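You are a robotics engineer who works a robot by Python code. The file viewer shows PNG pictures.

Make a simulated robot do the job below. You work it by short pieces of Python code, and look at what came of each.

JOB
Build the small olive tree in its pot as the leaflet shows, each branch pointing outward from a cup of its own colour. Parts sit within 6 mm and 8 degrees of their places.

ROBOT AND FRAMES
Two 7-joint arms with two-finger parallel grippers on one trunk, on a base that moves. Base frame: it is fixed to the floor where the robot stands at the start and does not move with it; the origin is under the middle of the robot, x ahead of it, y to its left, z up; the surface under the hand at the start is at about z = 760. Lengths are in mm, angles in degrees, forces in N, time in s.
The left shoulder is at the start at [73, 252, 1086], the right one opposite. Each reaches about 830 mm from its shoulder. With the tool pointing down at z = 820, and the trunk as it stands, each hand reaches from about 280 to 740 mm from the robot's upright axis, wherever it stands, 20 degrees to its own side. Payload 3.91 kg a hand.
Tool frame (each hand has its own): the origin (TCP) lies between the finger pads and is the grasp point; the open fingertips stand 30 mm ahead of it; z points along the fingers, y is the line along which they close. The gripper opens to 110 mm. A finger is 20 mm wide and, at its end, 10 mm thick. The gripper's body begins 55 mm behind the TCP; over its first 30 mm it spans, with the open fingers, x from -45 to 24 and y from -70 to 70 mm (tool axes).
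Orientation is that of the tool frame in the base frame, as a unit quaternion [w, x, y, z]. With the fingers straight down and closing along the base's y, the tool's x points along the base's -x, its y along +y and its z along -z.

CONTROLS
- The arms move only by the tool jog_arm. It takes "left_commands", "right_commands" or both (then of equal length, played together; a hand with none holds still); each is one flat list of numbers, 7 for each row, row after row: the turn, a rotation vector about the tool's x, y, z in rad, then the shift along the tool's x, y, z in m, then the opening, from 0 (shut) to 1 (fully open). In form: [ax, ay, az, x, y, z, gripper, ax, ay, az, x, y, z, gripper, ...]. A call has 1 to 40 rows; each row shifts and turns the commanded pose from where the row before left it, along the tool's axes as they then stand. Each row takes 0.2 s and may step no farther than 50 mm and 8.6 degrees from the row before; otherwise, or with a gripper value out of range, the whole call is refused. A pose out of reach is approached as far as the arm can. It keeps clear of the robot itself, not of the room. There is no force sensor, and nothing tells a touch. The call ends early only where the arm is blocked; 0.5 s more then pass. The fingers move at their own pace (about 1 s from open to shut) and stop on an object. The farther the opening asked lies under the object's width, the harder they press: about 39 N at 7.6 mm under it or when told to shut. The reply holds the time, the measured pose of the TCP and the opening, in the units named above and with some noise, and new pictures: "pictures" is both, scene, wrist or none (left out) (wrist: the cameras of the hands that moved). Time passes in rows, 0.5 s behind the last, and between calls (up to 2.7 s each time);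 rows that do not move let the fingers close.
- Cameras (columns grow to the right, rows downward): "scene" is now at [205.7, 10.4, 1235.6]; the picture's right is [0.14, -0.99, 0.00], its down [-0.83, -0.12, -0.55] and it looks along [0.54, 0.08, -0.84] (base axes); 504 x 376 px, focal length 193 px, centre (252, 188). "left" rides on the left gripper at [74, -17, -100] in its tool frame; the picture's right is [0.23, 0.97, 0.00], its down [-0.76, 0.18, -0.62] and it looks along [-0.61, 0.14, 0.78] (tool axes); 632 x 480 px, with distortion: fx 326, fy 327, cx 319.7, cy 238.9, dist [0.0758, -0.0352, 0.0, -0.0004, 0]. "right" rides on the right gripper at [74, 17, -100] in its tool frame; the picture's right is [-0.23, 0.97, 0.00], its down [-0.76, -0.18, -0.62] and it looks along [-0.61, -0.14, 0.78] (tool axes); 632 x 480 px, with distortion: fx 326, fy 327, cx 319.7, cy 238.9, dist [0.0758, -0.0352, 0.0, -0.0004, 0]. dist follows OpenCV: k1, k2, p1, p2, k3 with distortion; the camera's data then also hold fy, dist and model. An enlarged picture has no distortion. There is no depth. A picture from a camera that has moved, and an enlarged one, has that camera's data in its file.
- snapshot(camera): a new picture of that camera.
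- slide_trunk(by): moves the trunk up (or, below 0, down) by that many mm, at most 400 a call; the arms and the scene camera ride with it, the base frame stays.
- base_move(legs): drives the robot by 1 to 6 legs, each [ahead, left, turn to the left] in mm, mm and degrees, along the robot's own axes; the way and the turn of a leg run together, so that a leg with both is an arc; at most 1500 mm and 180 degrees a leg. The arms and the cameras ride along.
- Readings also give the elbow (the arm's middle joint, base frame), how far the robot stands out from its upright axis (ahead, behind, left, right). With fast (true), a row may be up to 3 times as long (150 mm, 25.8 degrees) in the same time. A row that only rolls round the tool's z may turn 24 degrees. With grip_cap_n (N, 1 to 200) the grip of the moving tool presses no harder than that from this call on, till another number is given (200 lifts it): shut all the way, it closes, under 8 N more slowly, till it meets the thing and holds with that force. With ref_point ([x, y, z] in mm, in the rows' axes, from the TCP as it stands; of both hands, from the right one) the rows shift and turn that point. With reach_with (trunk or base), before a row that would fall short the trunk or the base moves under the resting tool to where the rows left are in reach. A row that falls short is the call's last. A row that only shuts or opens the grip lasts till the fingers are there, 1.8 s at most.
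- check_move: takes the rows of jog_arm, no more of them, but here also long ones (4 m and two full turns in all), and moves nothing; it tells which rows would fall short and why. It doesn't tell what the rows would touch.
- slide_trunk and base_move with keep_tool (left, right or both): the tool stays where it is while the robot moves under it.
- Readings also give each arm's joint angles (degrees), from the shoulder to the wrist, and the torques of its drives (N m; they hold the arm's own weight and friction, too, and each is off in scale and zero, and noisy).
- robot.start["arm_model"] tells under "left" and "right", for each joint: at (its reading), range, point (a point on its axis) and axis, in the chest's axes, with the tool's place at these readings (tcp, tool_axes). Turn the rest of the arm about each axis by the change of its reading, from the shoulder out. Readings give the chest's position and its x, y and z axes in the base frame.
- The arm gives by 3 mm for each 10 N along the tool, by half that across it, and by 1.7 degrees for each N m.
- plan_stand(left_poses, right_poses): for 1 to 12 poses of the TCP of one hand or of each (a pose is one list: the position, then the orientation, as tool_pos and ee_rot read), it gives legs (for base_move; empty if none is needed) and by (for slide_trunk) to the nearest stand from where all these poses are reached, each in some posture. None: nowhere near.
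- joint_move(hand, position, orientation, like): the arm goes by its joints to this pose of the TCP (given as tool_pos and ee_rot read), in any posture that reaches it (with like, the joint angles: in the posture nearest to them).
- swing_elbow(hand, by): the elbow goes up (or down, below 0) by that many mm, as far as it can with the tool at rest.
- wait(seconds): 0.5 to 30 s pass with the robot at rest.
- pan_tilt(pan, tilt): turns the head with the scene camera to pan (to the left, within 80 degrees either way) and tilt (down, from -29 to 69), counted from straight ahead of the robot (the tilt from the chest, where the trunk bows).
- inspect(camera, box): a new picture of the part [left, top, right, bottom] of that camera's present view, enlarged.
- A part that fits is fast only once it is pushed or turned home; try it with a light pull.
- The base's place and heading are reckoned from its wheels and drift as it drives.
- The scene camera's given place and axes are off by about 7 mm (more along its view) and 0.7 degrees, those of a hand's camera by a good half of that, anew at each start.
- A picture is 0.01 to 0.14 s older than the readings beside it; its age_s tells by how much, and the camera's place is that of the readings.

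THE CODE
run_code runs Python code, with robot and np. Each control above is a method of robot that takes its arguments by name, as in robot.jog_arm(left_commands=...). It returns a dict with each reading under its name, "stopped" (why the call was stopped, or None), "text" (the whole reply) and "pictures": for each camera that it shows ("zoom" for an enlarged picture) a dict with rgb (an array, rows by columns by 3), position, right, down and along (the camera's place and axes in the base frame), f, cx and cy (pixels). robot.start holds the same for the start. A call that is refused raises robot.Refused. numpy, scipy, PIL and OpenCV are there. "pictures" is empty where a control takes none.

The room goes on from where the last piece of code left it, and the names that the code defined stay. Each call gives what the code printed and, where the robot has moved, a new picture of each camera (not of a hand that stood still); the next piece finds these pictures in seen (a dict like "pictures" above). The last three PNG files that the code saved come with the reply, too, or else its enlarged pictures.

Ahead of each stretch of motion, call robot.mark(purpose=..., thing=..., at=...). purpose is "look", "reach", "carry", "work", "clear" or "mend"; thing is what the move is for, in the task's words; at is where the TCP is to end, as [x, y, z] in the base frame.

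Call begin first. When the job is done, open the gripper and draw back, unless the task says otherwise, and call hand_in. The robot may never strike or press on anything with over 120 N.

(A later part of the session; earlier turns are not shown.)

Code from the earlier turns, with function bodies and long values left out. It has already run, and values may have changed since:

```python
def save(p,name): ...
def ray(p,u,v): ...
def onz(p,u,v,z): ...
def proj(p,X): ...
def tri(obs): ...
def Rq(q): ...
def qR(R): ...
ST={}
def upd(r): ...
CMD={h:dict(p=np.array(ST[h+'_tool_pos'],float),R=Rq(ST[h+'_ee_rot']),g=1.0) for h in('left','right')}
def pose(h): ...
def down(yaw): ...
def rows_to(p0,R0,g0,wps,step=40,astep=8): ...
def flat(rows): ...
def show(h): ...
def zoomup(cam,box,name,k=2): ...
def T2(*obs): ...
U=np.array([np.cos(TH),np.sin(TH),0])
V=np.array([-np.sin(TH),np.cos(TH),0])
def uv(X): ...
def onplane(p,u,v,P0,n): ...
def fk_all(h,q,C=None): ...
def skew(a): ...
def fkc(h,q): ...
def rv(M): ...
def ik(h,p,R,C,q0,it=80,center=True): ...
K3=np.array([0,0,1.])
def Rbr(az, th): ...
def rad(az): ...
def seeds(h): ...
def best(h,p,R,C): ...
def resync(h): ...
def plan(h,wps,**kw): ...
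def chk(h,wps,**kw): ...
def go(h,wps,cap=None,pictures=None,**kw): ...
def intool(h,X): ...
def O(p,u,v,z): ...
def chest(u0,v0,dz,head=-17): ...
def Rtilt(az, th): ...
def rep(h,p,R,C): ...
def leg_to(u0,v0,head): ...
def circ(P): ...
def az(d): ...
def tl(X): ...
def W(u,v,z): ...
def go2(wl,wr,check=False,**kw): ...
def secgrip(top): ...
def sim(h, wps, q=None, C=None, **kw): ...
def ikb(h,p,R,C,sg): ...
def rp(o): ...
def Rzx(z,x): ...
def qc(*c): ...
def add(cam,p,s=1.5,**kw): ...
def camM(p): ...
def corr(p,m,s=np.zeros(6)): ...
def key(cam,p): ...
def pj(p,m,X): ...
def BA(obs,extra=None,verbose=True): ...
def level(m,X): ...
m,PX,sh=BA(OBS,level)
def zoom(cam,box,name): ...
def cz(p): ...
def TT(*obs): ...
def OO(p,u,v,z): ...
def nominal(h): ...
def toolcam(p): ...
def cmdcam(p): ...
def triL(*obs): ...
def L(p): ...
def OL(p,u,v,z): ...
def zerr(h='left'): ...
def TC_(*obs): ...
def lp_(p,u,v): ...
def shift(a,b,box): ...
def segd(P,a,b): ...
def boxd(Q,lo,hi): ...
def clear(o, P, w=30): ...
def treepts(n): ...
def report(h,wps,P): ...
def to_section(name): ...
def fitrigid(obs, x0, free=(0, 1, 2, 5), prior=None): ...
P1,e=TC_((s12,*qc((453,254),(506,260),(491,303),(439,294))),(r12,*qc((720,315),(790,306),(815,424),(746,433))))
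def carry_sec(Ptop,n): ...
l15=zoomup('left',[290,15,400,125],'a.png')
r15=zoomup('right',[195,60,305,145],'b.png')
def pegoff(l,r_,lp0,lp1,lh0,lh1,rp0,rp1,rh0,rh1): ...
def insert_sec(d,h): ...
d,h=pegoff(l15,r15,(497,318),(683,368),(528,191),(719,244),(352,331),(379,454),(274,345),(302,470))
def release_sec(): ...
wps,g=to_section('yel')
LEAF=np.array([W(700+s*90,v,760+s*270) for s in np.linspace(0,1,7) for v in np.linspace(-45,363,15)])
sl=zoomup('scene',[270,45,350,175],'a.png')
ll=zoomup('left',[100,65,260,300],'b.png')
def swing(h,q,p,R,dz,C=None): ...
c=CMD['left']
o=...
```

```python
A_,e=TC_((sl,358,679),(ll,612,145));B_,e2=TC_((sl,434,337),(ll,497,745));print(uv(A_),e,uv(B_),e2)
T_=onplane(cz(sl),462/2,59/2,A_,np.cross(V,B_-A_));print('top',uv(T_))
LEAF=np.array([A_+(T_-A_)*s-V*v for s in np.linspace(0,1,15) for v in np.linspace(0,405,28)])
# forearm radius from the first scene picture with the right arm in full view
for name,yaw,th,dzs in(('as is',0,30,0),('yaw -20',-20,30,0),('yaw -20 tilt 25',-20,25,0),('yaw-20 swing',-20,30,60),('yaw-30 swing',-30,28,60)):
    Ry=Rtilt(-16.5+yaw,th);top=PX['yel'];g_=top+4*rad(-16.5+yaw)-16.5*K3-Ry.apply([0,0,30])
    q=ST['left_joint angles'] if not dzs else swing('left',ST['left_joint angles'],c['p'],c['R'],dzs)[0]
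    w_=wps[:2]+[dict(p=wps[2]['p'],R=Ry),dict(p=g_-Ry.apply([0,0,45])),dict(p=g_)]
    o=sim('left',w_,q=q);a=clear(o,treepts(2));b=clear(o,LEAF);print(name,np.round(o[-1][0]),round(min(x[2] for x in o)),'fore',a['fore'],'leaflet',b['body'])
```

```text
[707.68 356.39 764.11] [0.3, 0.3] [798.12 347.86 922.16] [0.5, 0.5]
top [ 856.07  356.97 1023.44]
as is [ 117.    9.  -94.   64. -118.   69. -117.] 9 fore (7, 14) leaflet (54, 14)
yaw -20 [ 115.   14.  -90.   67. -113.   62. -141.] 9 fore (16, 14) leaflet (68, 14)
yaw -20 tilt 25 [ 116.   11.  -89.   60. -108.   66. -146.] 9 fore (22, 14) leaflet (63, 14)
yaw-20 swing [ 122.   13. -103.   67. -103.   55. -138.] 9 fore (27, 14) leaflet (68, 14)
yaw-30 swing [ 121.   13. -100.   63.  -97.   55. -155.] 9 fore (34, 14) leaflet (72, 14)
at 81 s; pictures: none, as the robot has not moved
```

```python
def secg(top,R):
    z=R.apply([0,0,1]);f=z*[1,1,0];f/=np.linalg.norm(f);return top+4*f-16.5*K3-30*z
RY=Rtilt(-16.5-25,25);g=secg(PX['yel'],RY);hv=g-RY.apply([0,0,45]);c=CMD['left']
wps=[dict(p=c['p']+K3*35-8*U,step=18),dict(p=c['p']+K3*58+45*U-8*V),dict(p=W(690,455,1030),R=RY),dict(p=hv+K3*25-6*U),dict(p=hv,step=14)]
o=report('left',wps+[dict(p=g)],treepts(2));chk('left',wps+[dict(p=g)])
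robot.mark(purpose='reach',thing='yellow trunk section',at=list(map(float,g)))
r=go('left',wps);print(uv(np.array(ST['left_elbow'])),uv(o[-3][3][3]))
l17=zoomup('left',[220,30,450,205],'a.png');r17=zoomup('right',[190,20,430,200],'b.png')
```

```text
16 rows; end [ 115.   11.  -89.   60. -106.   65. -153.] margin 9.2 ikerr 0.0 {'wrist': (118, 15), 'fore': (24, 15), 'elbow': (74, 15), 'upper': (87, 15), 'cam': (64, 13), 'body': (77, 0)}
16 rows: every row is in reach
left pos [824.5 192.4 910.5] err [ 0.51  0.74 -0.01] rot err [ 0.05 -0.09  0.01] grip 48.8 J [117.6, 15.3, -86.4, 68.2, -106.1, 70.0, -149.0]
[ 450.65  688.65 1077.9 ] [ 451.59  686.16 1077.57]
at 84 s; pictures: scene, left, a.png, b.png
```

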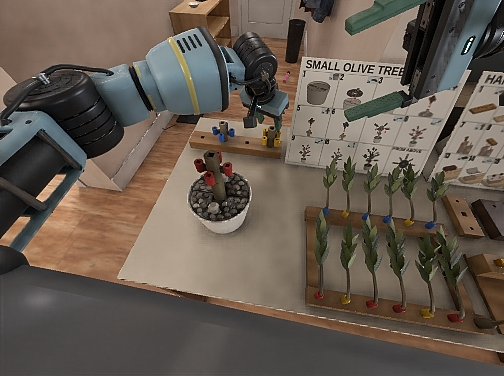

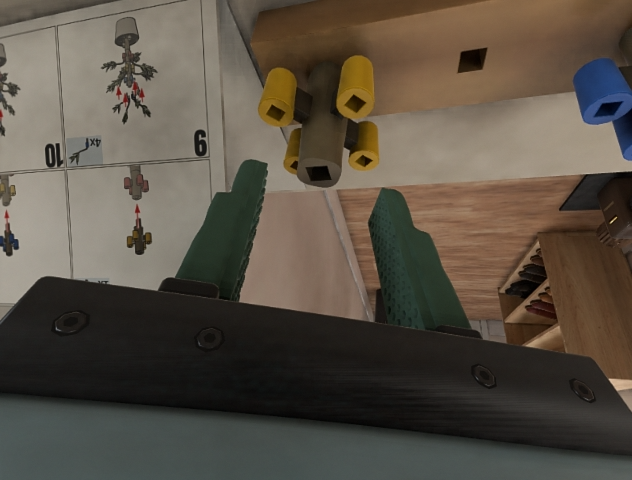

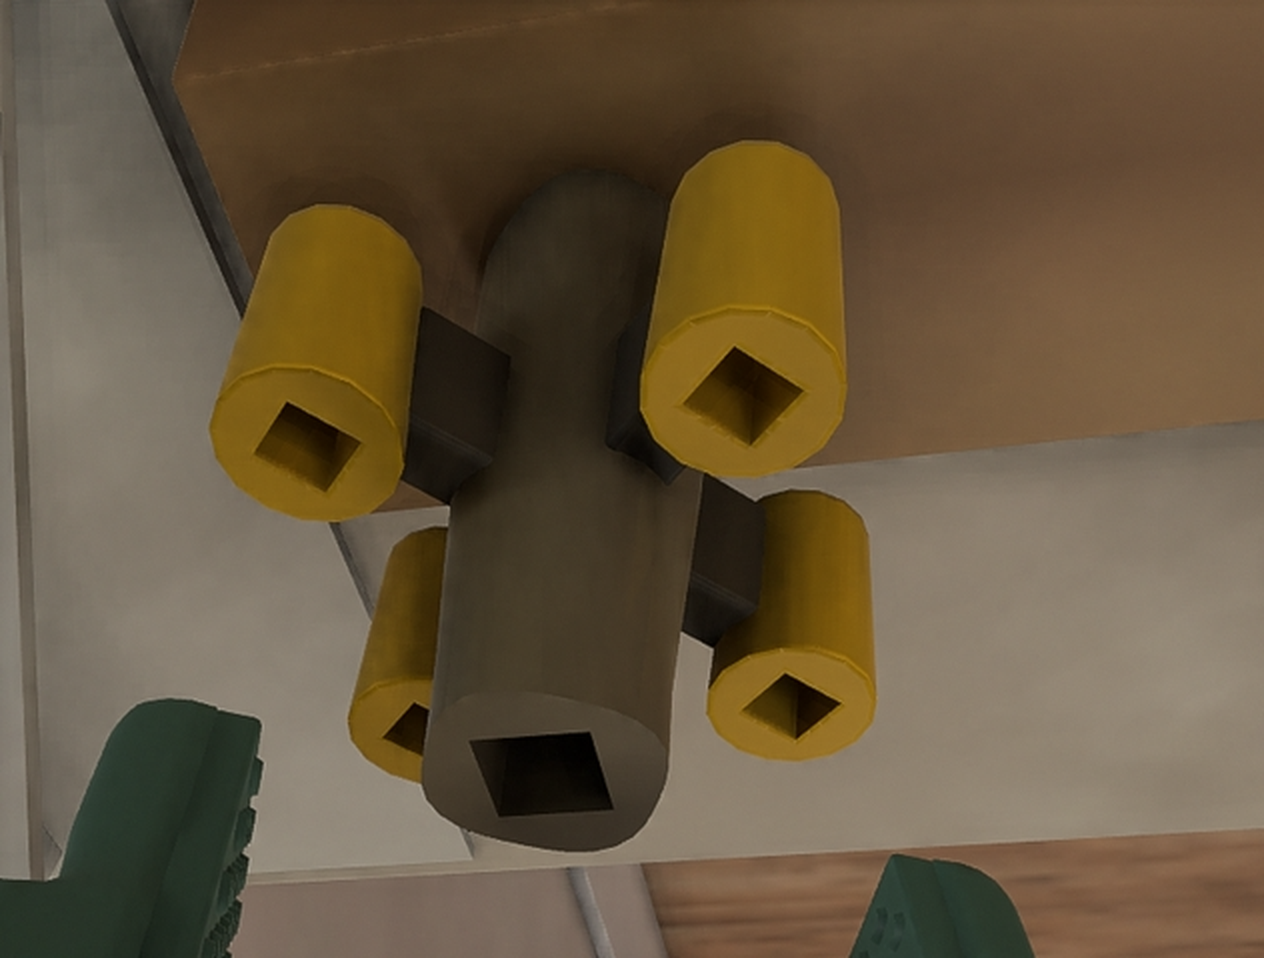

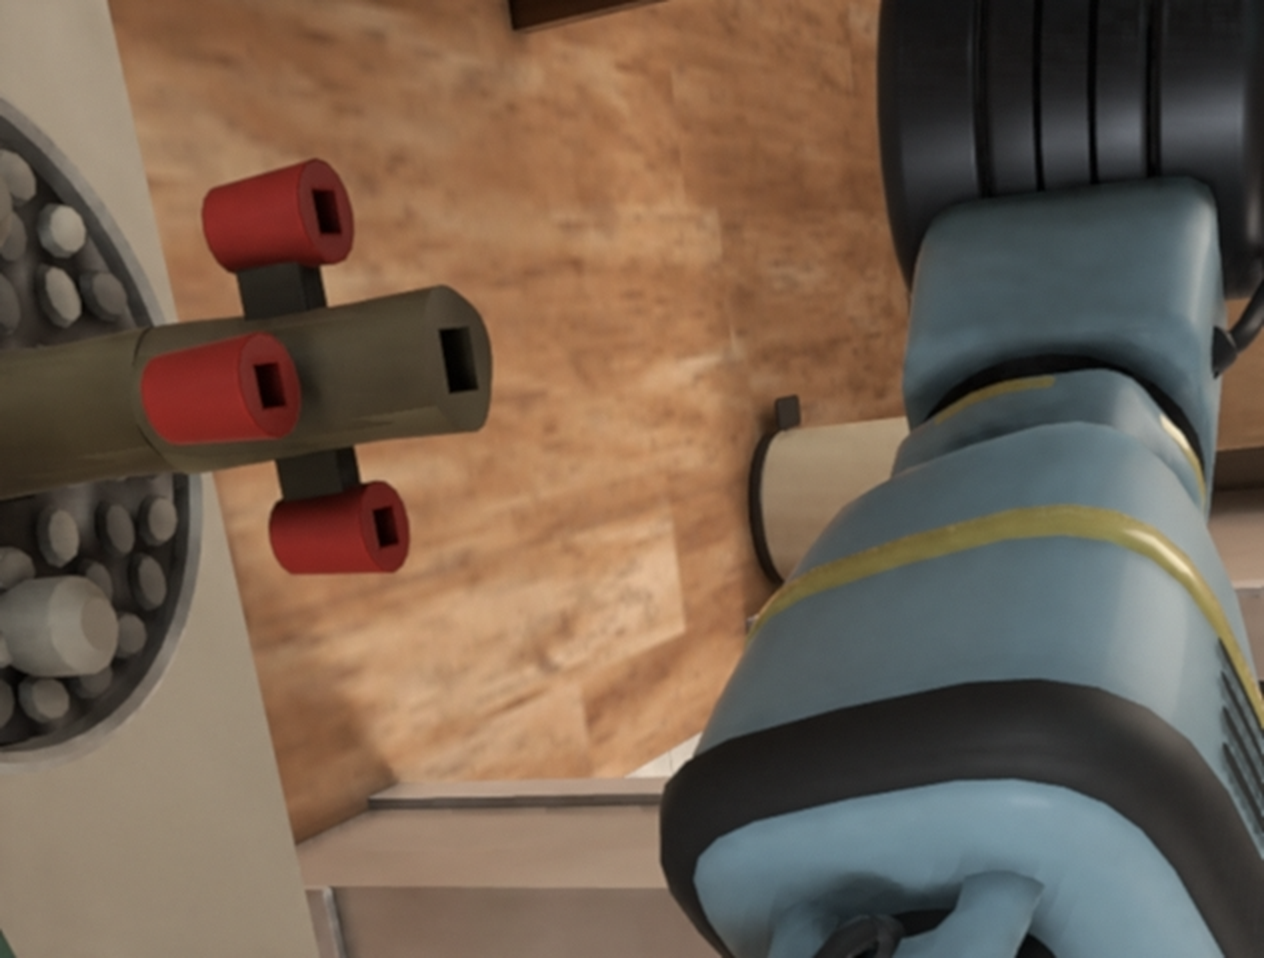

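```python
c17=cmdcam(l17);k=29/np.sqrt(2)
ob=dict(yel=qc((470,740),(591,732),(614,808),(500,815)),ynr=qc((288,401),(362,441),(325,492),(253,452)),ynl=qc((735,346),(805,390),(751,445),(680,404)),yfl=qc((785,673),(841,704),(796,740),(742,710)))
x,e=fitrigid([(c17,(0,0,0),*ob['yel']),(c17,(-k,-k,-24),*ob['ynr']),(c17,(-k,k,-24),*ob['ynl']),(c17,(k,k,-24),*ob['yfl'])],[*PX['yel'],0,0,-16.5])
print(uv(x[:3]),x[5],e,uv(PX['yel']));add('left',l17,**ob)
top=x[:3].copy();top[2]=max(top[2],858.5);g=secg(top,RY)
r=go('left',[dict(p=g-RY.apply([0,0,20]),step=13),dict(p=g,step=8,g=.38),dict(g=0)])
robot.mark(purpose='carry',thing='yellow trunk section',at=list(map(float,secg(P1+[0,0,141],RY))))
r=go('left',[dict(p=g+[0,0,8],step=4),dict(p=g+[0,0,42],step=9)])
l18=zoomup('left',[210,20,450,257],'a.png');s18=zoomup('scene',[170,125,254,200],'b.png');r18=zoomup('right',[225,55,335,140],'c.png')
```

```text
[755.8  413.43 858.75] -16.67606107448511 [-0.8  0.2  0.5  0.2  0.2 -0.3  0.1 -0.1] [757.16 412.71 859.04]
left pos [836.7 180.1 869.9] err [-0.45 -0.04  0.46] rot err [ 0.13 -0.12  0.14] grip 22.8 J [114.2, 11.6, -87.7, 60.9, -107.6, 65.6, -151.8]
left pos [837.3 182.3 911.7] err [0.15 2.16 0.26] rot err [ 0.13 -0.12  0.14] grip 22.8 J [117.8, 11.9, -86.1, 61.6, -105.4, 69.4, -152.4]
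at 87 s; pictures: scene, left, a.png, b.png, c.png
```

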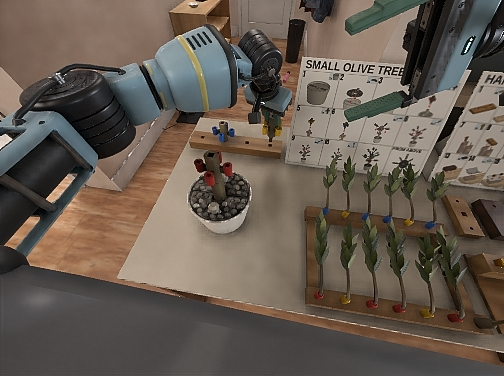

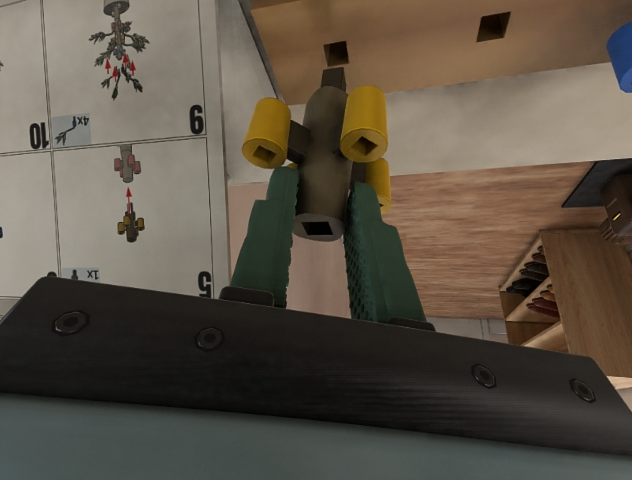

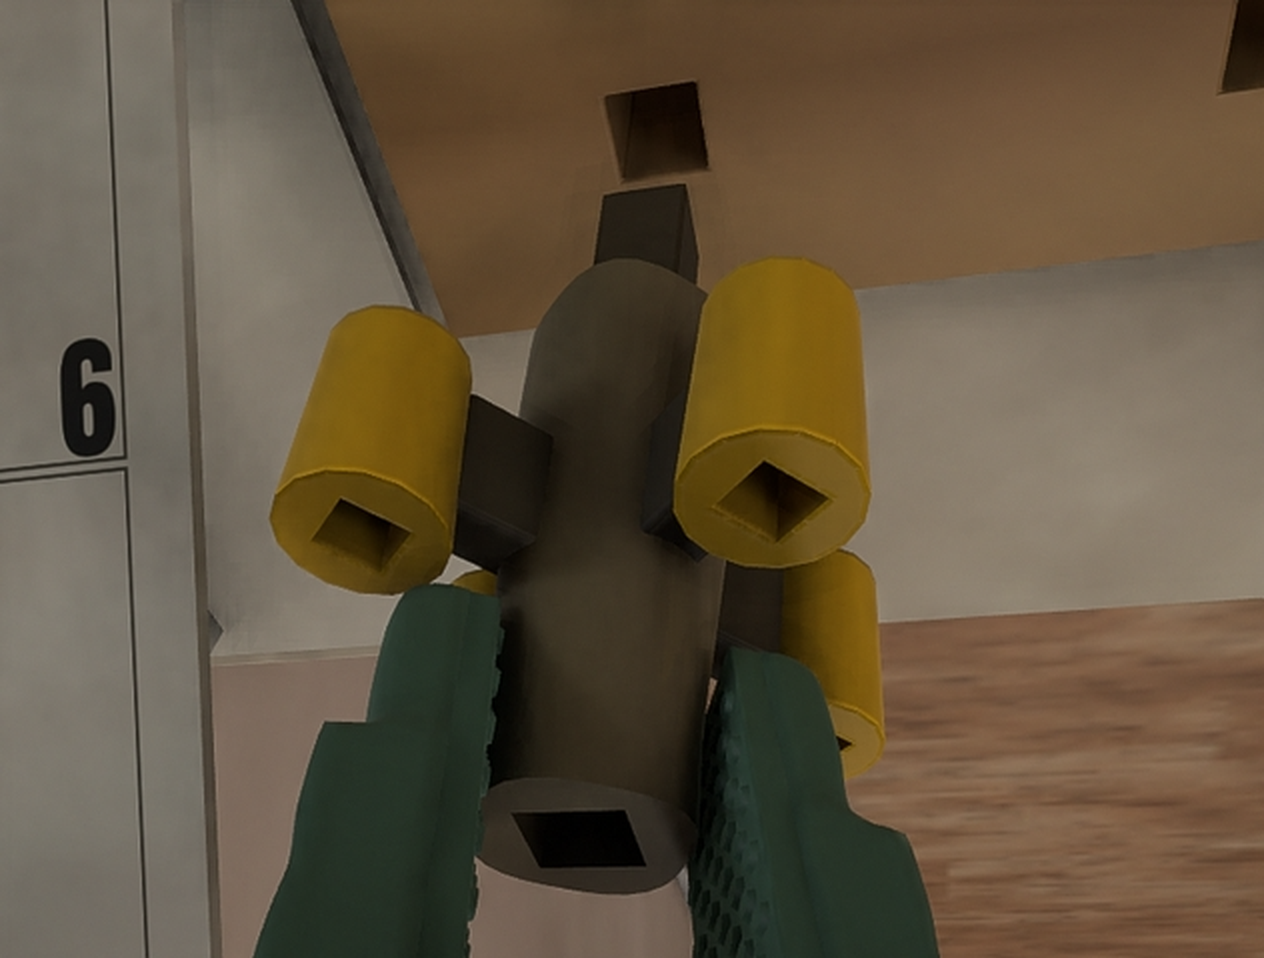

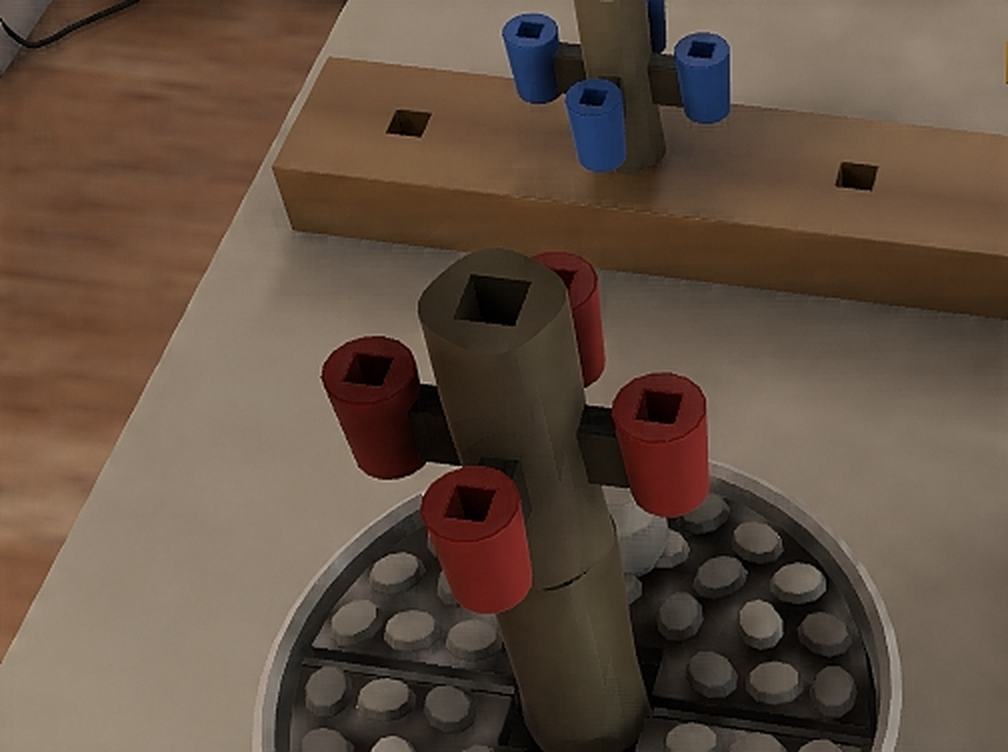

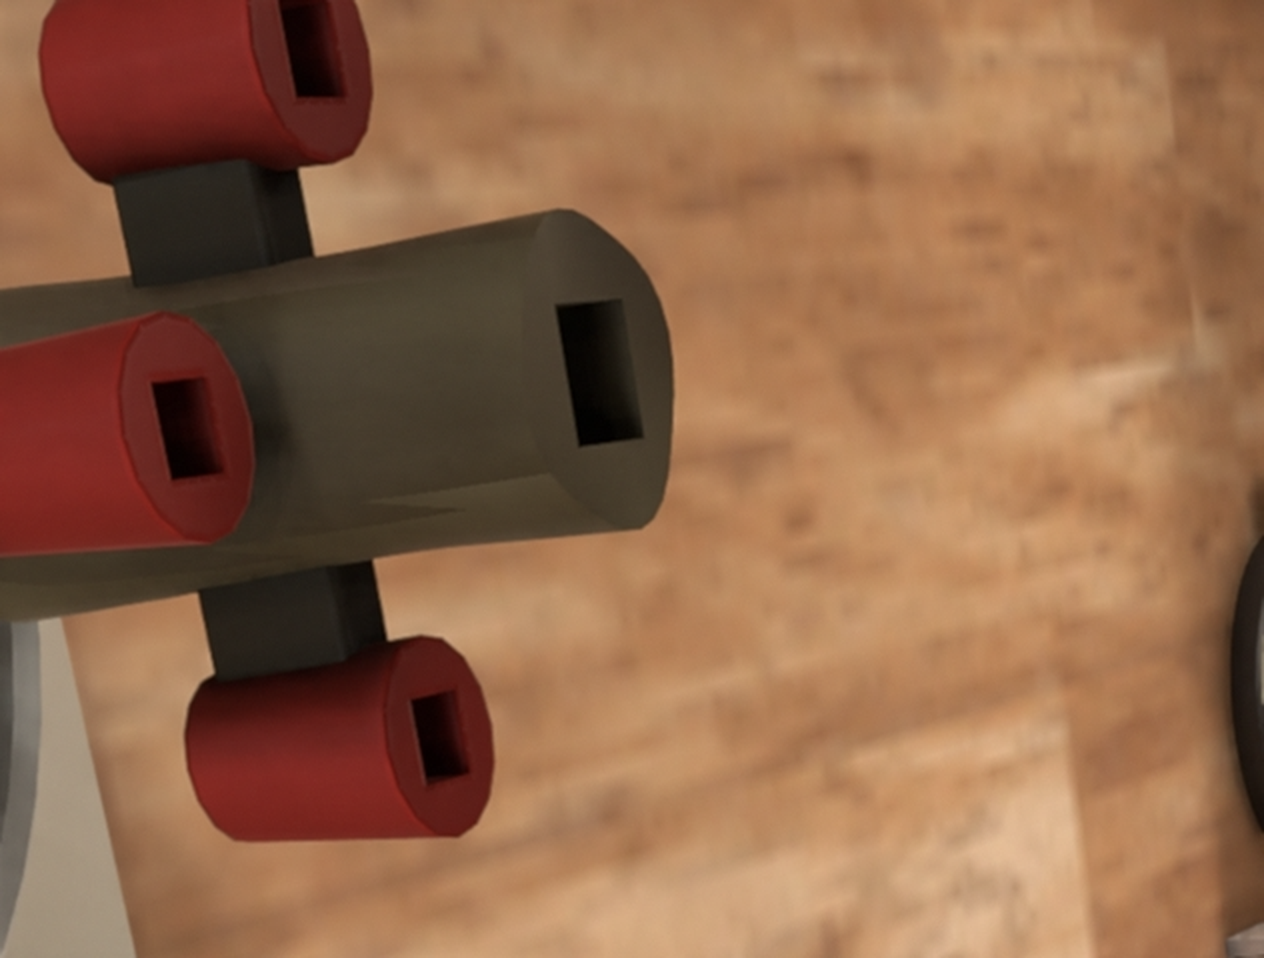

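```python
c18=cmdcam(l18)
x,e=fitrigid([(c18,(0,0,0),*qc((511,813),(626,810),(647,867),(540,868))),(c18,(-k,-k,-24),*qc((340,498),(414,533),(382,574),(310,539))),(c18,(-k,k,-24),*qc((765,459),(834,500),(777,542),(714,506))),(c18,(-5.4,-5.4,-94.5),603,196),(c18,(-5.4,5.4,-94.5),686,184)],[*(top+[0,0,42]),0,0,-16.5],free=range(6))
print(uv(x[:3]),x[3:],e,uv(top))
P2,e=TC_((s18,*qc((470,274),(531,280),(515,325),(455,318))),(r18,*qc((556,305),(622,299),(644,437),(579,446))));print('red top',uv(P2),e)
add('scene',s18,p2=qc((470,274),(531,280),(515,325),(455,318)),t_rr=(659,407),t_rn=(470,503));add('right',r18,p2=qc((556,305),(622,299),(644,437),(579,446)),t_rr=qc((151,381),(209,376),(225,475),(170,480)))
def carry_sec(Ptop,n,R,extra=np.zeros(3)):
    c=CMD['left'];hov=secg(Ptop+[0,0,70.5+31],R)+1.5*U+1.5*V+extra;u0,v0,z0=uv(c['p']);u1,v1,z1=uv(hov)
    wps=[dict(p=W(u0-12,v0,z0+0.45*(z1+25-z0)),step=38),dict(p=W(u0-75,v0+.25*(v1-v0),z0+0.9*(z1+25-z0))),dict(p=hov+70*U+28*K3+0.2*(v0-v1)*V,R=R),dict(p=hov+12*U+K3*22,step=30),dict(p=hov+K3*10,step=17),dict(p=hov,step=6)]
    report('left',wps,treepts(n));chk('left',wps);return wps
wps=carry_sec(P2,2,RY)
```

```text
[756.45 413.21 901.61] [  0.06  -0.29 -16.79] [-0.1  0.1  0.1  0.1  0.  -0.2  0.8 -0.4 -0.8  0.4] [755.8  413.43 858.75]
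red top [490.81 507.84 990.86] [0.5, 0.5]
16 rows; end [ 137.   43.  -71.  124.  -85.   95. -121.] margin 18.8 ikerr 0.0 {'wrist': (157, 0), 'fore': (66, 0), 'elbow': (103, 0), 'upper': (116, 0), 'cam': (86, 0), 'body': (157, 0)}
16 rows: every row is in reach
at 87 s; pictures: scene
```

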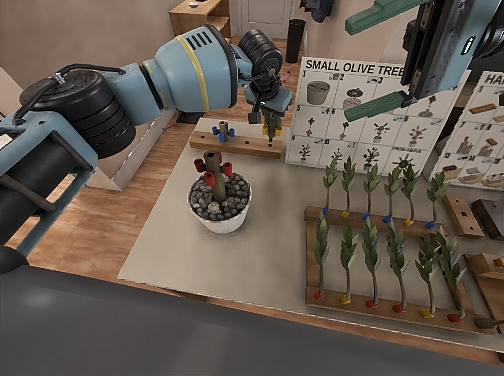

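```python
r=go('left',wps)
l19=zoomup('left',[280,25,390,135],'a.png');r19=zoomup('right',[250,55,360,140],'b.png')
```

```text
left pos [ 611.7  350.  1101.6] err [-1.51  1.11 -1.45] rot err [ 0.13 -0.12  0.14] grip 22.8 J [137.4, 43.1, -72.1, 124.5, -84.6, 94.2, -120.4]
at 91 s; pictures: scene, left, a.png, b.png
```

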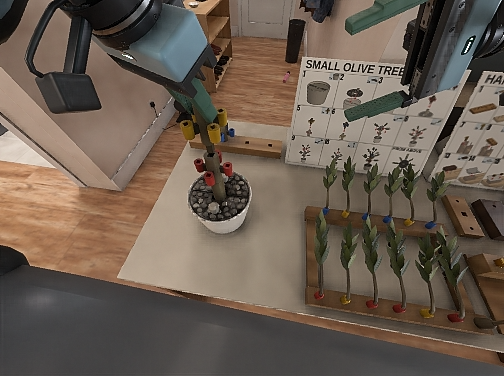

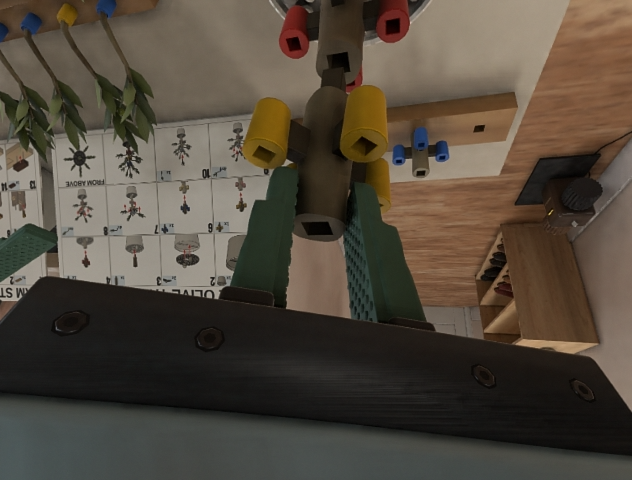

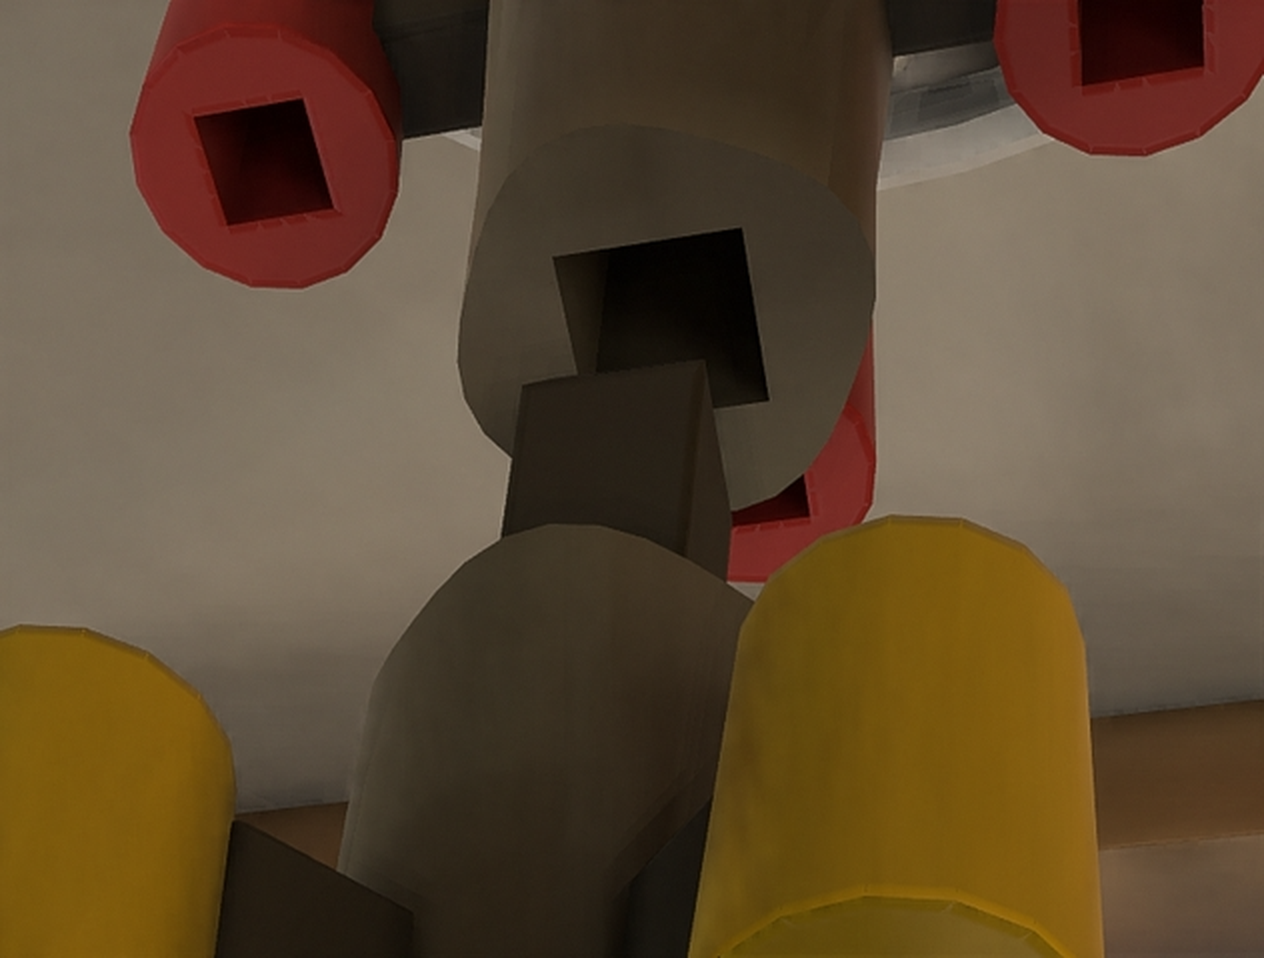

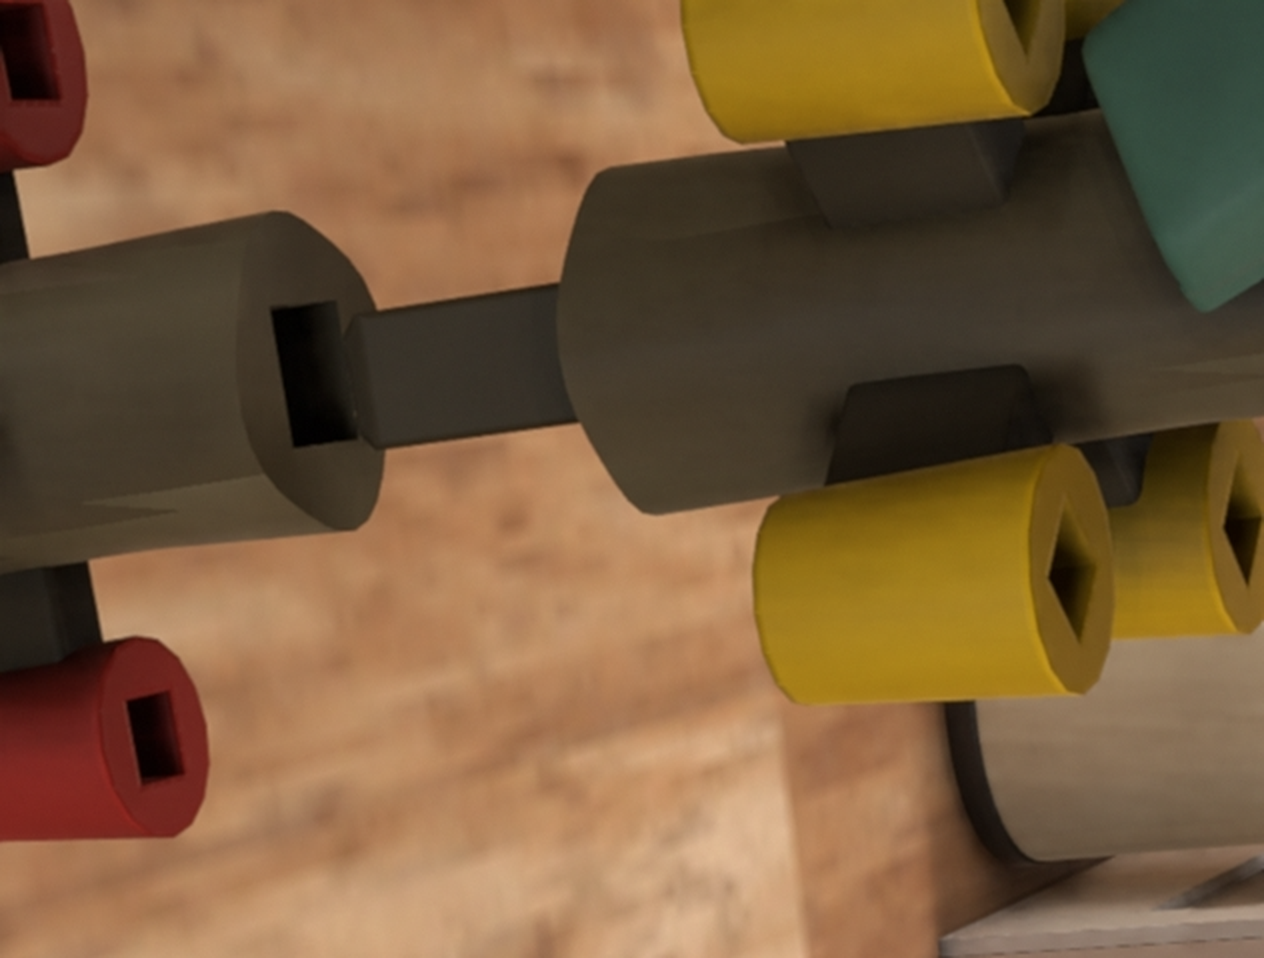

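```python
d,h=pegoff(l19,r19,(522,385),(704,360),(552,257),(742,227),(357,316),(377,449),(271,308),(293,447))
if np.linalg.norm(d)<4:
    insert_sec(d,h)
    r20=zoomup('right',[250,55,360,140],'b.png')
```

```text
corner [ 1.7  -1.36  9.28] [0.3, 0.3] [0.3, 0.3] left [ 1.75 -1.68  9.28] right [ 1.41 -1.35  9.28] hole [485.69 505.18 989.79] yaw 73.0669609046339 73.67975076356032
left pos [ 609.9  350.2 1086.7] err [-2.46 -0.71 -1.57] rot err [ 0.13 -0.12  0.14] grip 22.8 J [135.8, 44.0, -72.8, 126.4, -86.2, 93.2, -119.8]
left pos [ 610.8  351.  1069.5] err [-1.56  0.09  2.23] rot err [-0.05 -0.29  0.13] grip 22.8 J [137.3, 44.9, -75.3, 127.9, -86.9, 91.0, -119.1]
[10.88, -1.86, 3.97, -2.36, -0.11, -0.11, -0.04]
at 94 s; pictures: scene, left, b.png
```

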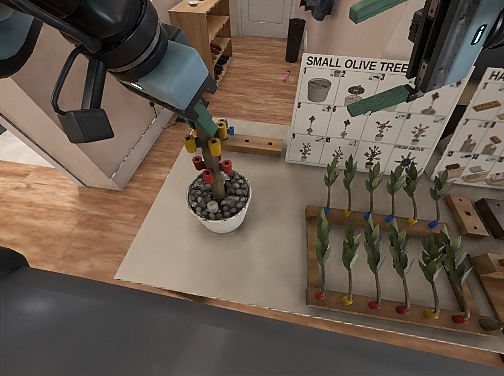

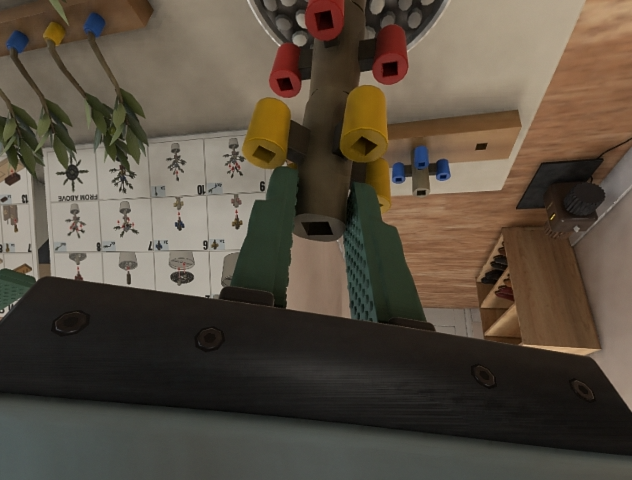

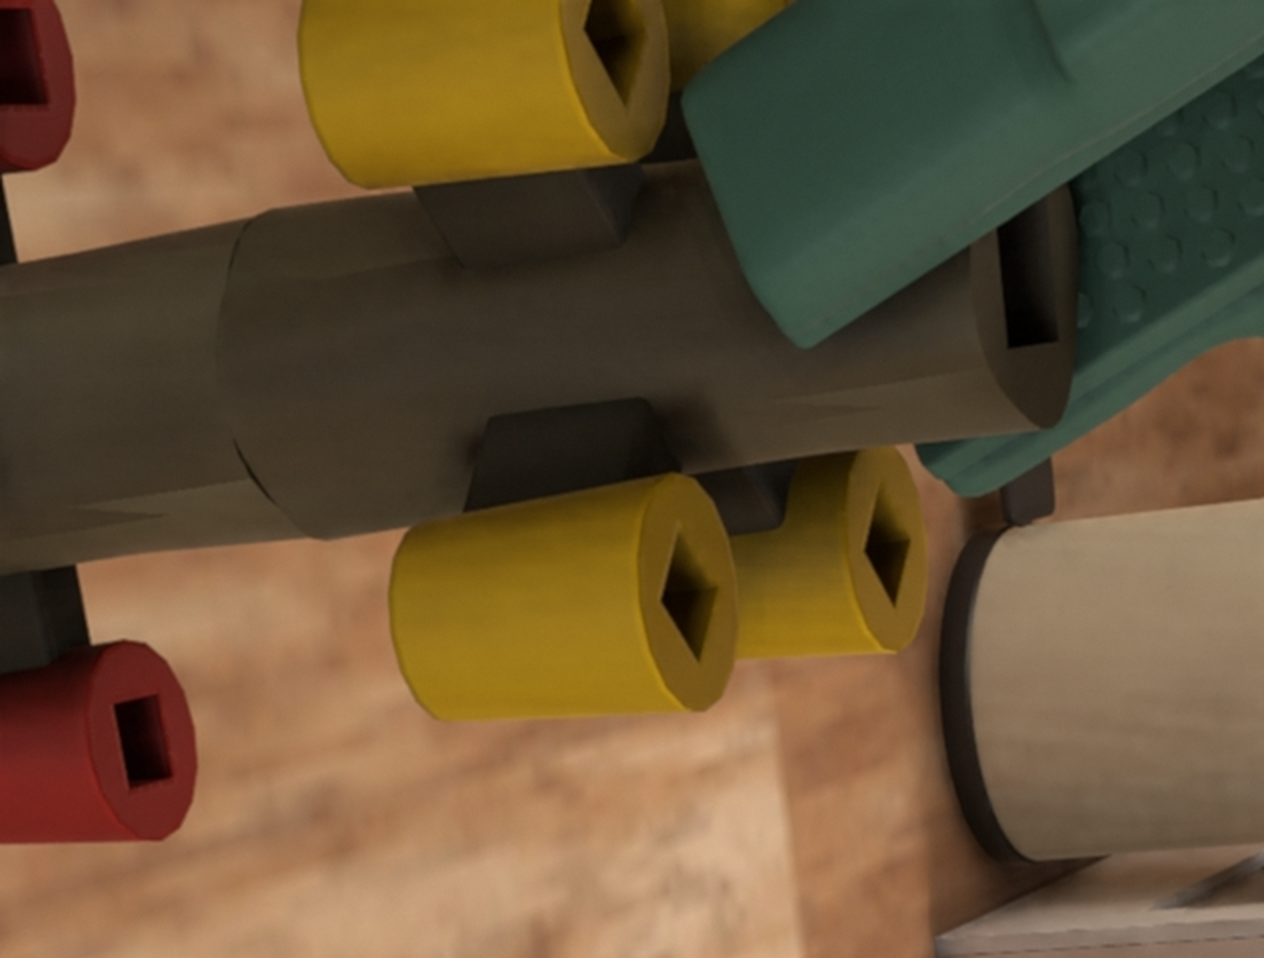

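```python
release_sec()
g=secg(PX['blue'],RY);hv=g-RY.apply([0,0,45]);c=CMD['left']
wps=[dict(p=c['p']+K3*35-8*U,step=18),dict(p=c['p']+K3*52+45*U+25*V),dict(p=W(660,590,1075)),dict(p=W(715,588,985)),dict(p=hv+K3*25-6*U),dict(p=hv,step=14)]
o=report('left',wps+[dict(p=g)],treepts(3));chk('left',wps+[dict(p=g)])
robot.mark(purpose='reach',thing='blue trunk section',at=list(map(float,g)))
if min(v[0] for v in clear(o,treepts(3)).values())>30:
    r=go('left',wps)
    l21=zoomup('left',[220,30,450,205],'a.png');s21=zoomup('scene',[160,90,244,165],'b.png');r21=zoomup('right',[300,50,410,135],'c.png')
```

```text
left pos [ 611.7  350.1 1067.8] err [-0.66 -0.81 -1.47] rot err [-0.04  0.06  0.08] grip 49.0 J [137.1, 45.0, -75.3, 127.8, -86.7, 90.9, -119.2]
17 rows; end [ 114.   33.  -85.   72. -103.   65. -163.] margin 9.0 ikerr 0.0 {'wrist': (111, 14), 'fore': (78, 16), 'elbow': (174, 16), 'upper': (177, 16), 'cam': (80, 9), 'body': (80, 0)}
17 rows: every row is in reach
left pos [870.3 344.7 907.2] err [ 0.77 -0.42 -3.29] rot err [-0.04  0.06  0.08] grip 49.0 J [116.6, 36.3, -83.3, 78.4, -102.2, 69.6, -160.8]
at 98 s; pictures: scene, left, a.png, b.png, c.png
```

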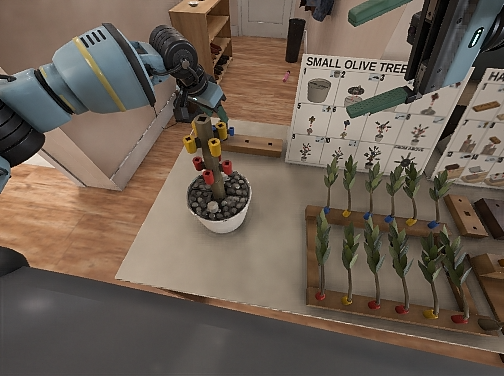

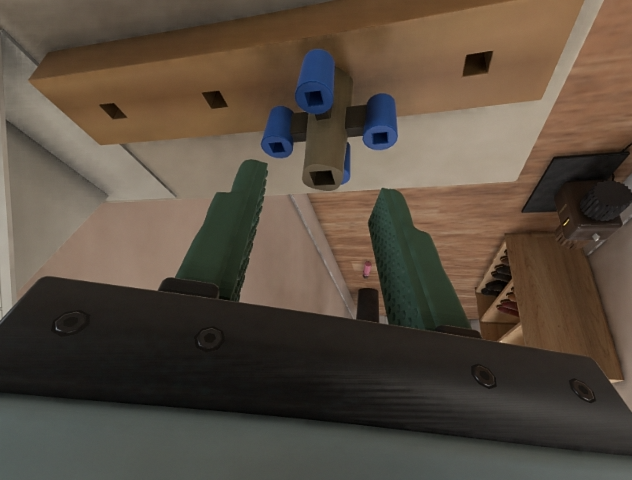

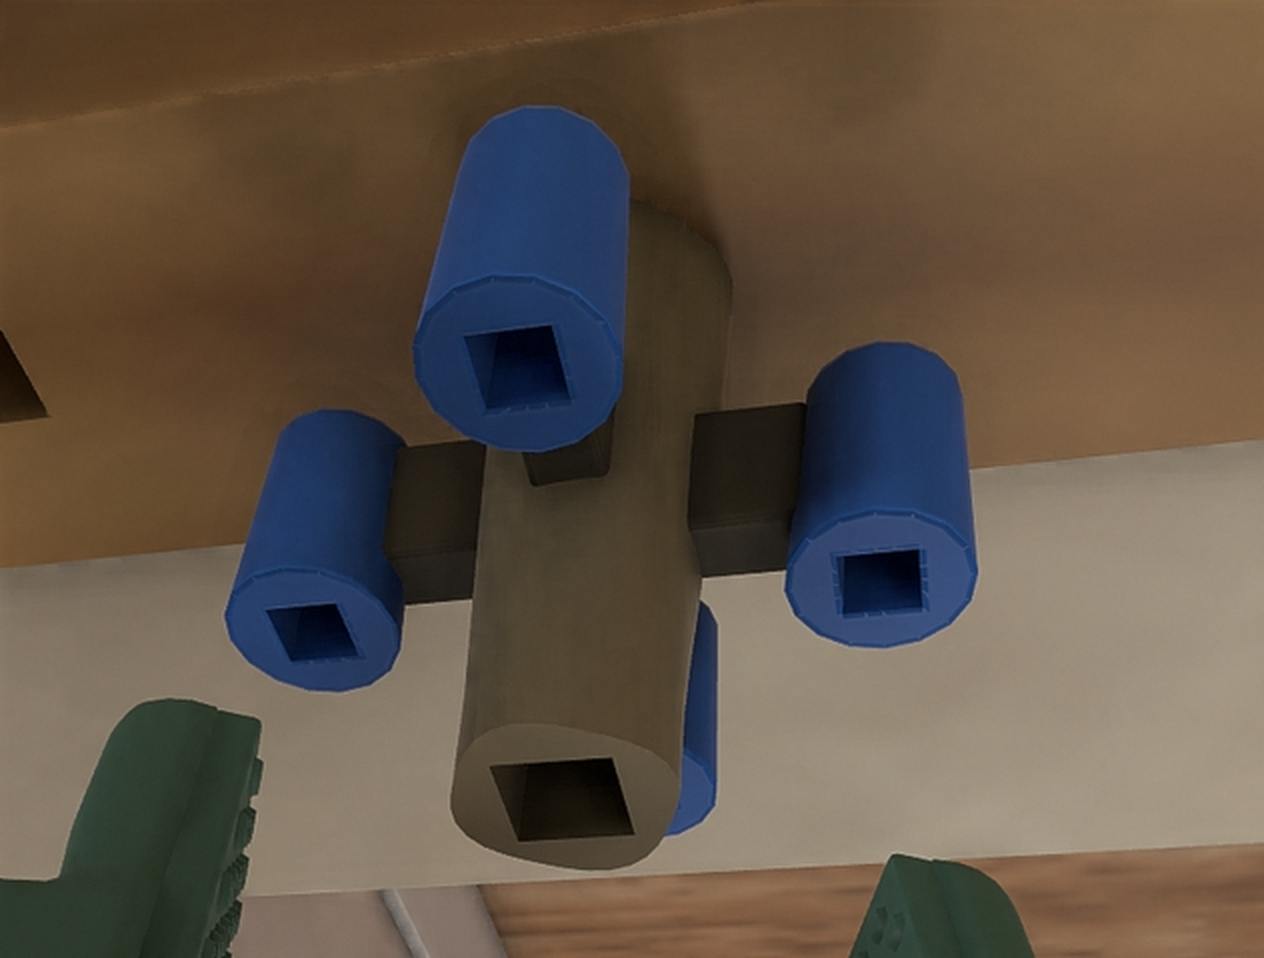

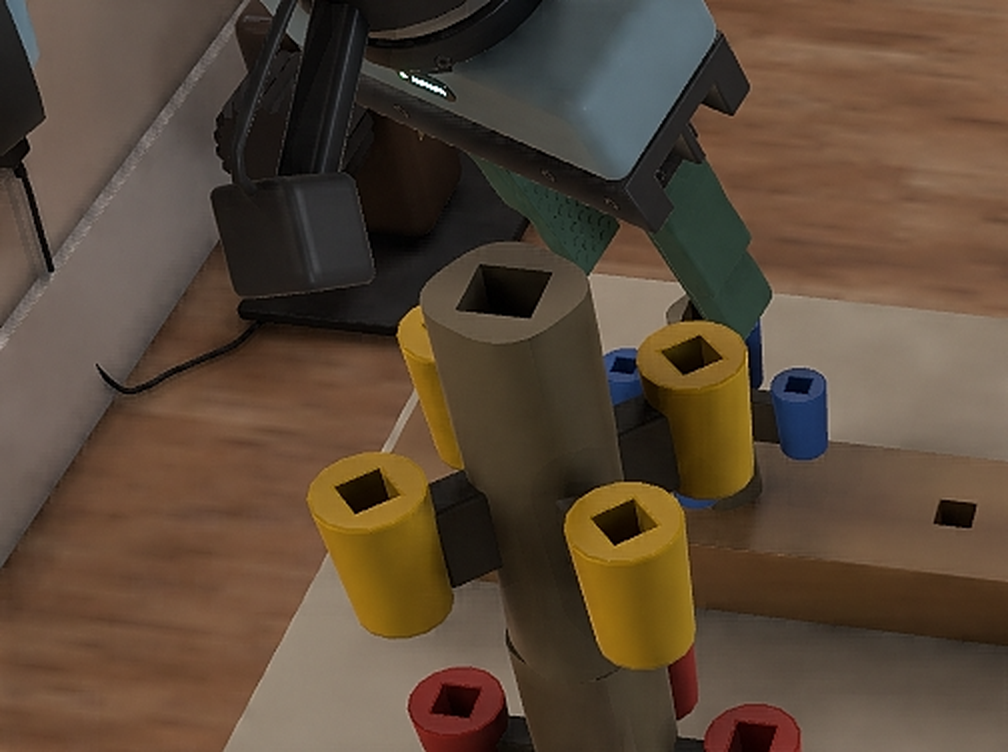

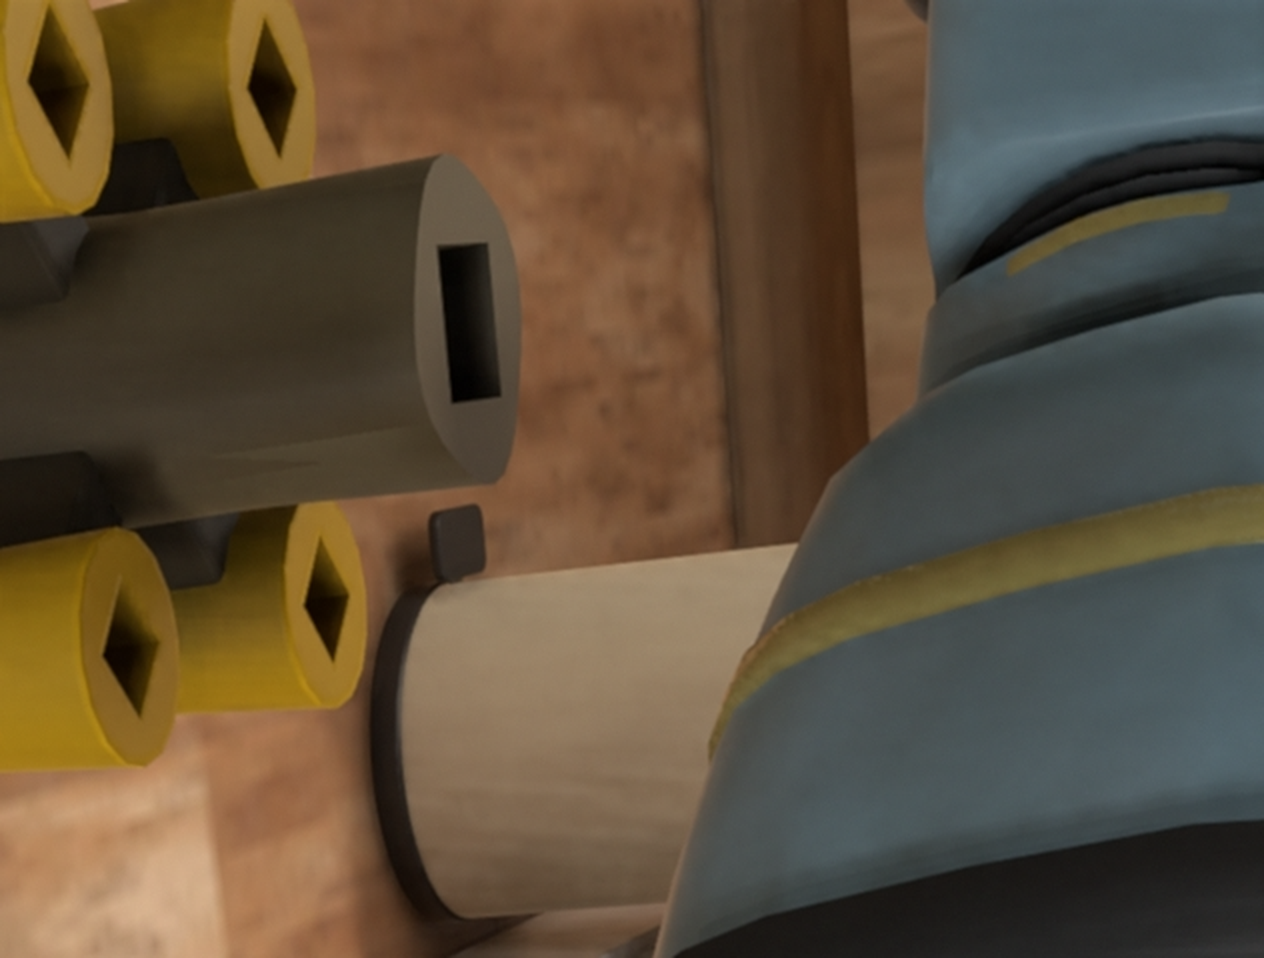

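```python
c21=cmdcam(l21)
ob=dict(blue=qc((489,765),(612,758),(636,835),(519,842)),br=qc((262,608),(338,601),(364,658),(290,664)),bn=qc((461,333),(555,322),(575,403),(482,415)),bl=qc((834,551),(925,544),(929,612),(839,619)))
x,e=fitrigid([(c21,(0,0,0),*ob['blue']),(c21,(0,-29,-24),*ob['br']),(c21,(-29,0,-24),*ob['bn']),(c21,(0,29,-24),*ob['bl'])],[*PX['blue'],0,0,-16.5])
print(uv(x[:3]),x[5],e,uv(PX['blue']));add('left',l21,**ob)
o3s=qc((481,264),(553,272),(531,319),(456,310));o3r=qc((437,246),(488,242),(502,397),(452,403))
P3,e=TC_((s21,*o3s),(r21,*o3r));print('yellow top',uv(P3),e)
add('scene',s21,p3=o3s,t_yfr=(692,354),t_ynr=(624,521),t_ynl=(366,491));add('right',r21,p3=o3r,t_yfr=qc((123,574),(160,645),(141,720),(103,653)),t_ynr=qc((50,5),(90,84),(69,160),(27,83)),t_ynl=qc((266,17),(297,90),(279,157),(247,87)))
top=x[:3].copy();top[2]=max(top[2],858.5);g=secg(top,RY)
r=go('left',[dict(p=g-RY.apply([0,0,20]),step=13),dict(p=g,step=8,g=.36),dict(g=0)])
robot.mark(purpose='carry',thing='blue trunk section',at=list(map(float,secg(P3+[0,0,70.5],RY))))
r=go('left',[dict(p=g+[0,0,8],step=4),dict(p=g+[0,0,42],step=9)])
l22=zoomup('left',[210,20,450,257],'a.png')
print(ST['chest position'],ST['trunk travel left (down, up)'])
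```

```text
[754.79 575.83 861.73] -16.521388882253937 [ 0.5  0.2  0.   0.3  0.1 -0.5 -0.5  0.2] [755.84 572.78 859.01]
yellow top [ 491.73  507.49 1059.55] [0.4, 0.4]
left pos [883.4 335.2 871.6] err [-0.26 -0.54 -0.82] rot err [0.01 0.19 0.11] grip 20.6 J [113.5, 33.1, -84.1, 72.4, -103.3, 65.9, -163.3]
left pos [883.  335.8 912.3] err [-0.66  0.06 -2.12] rot err [0.01 0.19 0.11] grip 20.6 J [117.0, 33.5, -82.6, 73.3, -101.4, 70.0, -163.3]
[208.9, 333.0, 1093.4] [-346.0, 169.0]
at 102 s; pictures: scene, left, a.png
```

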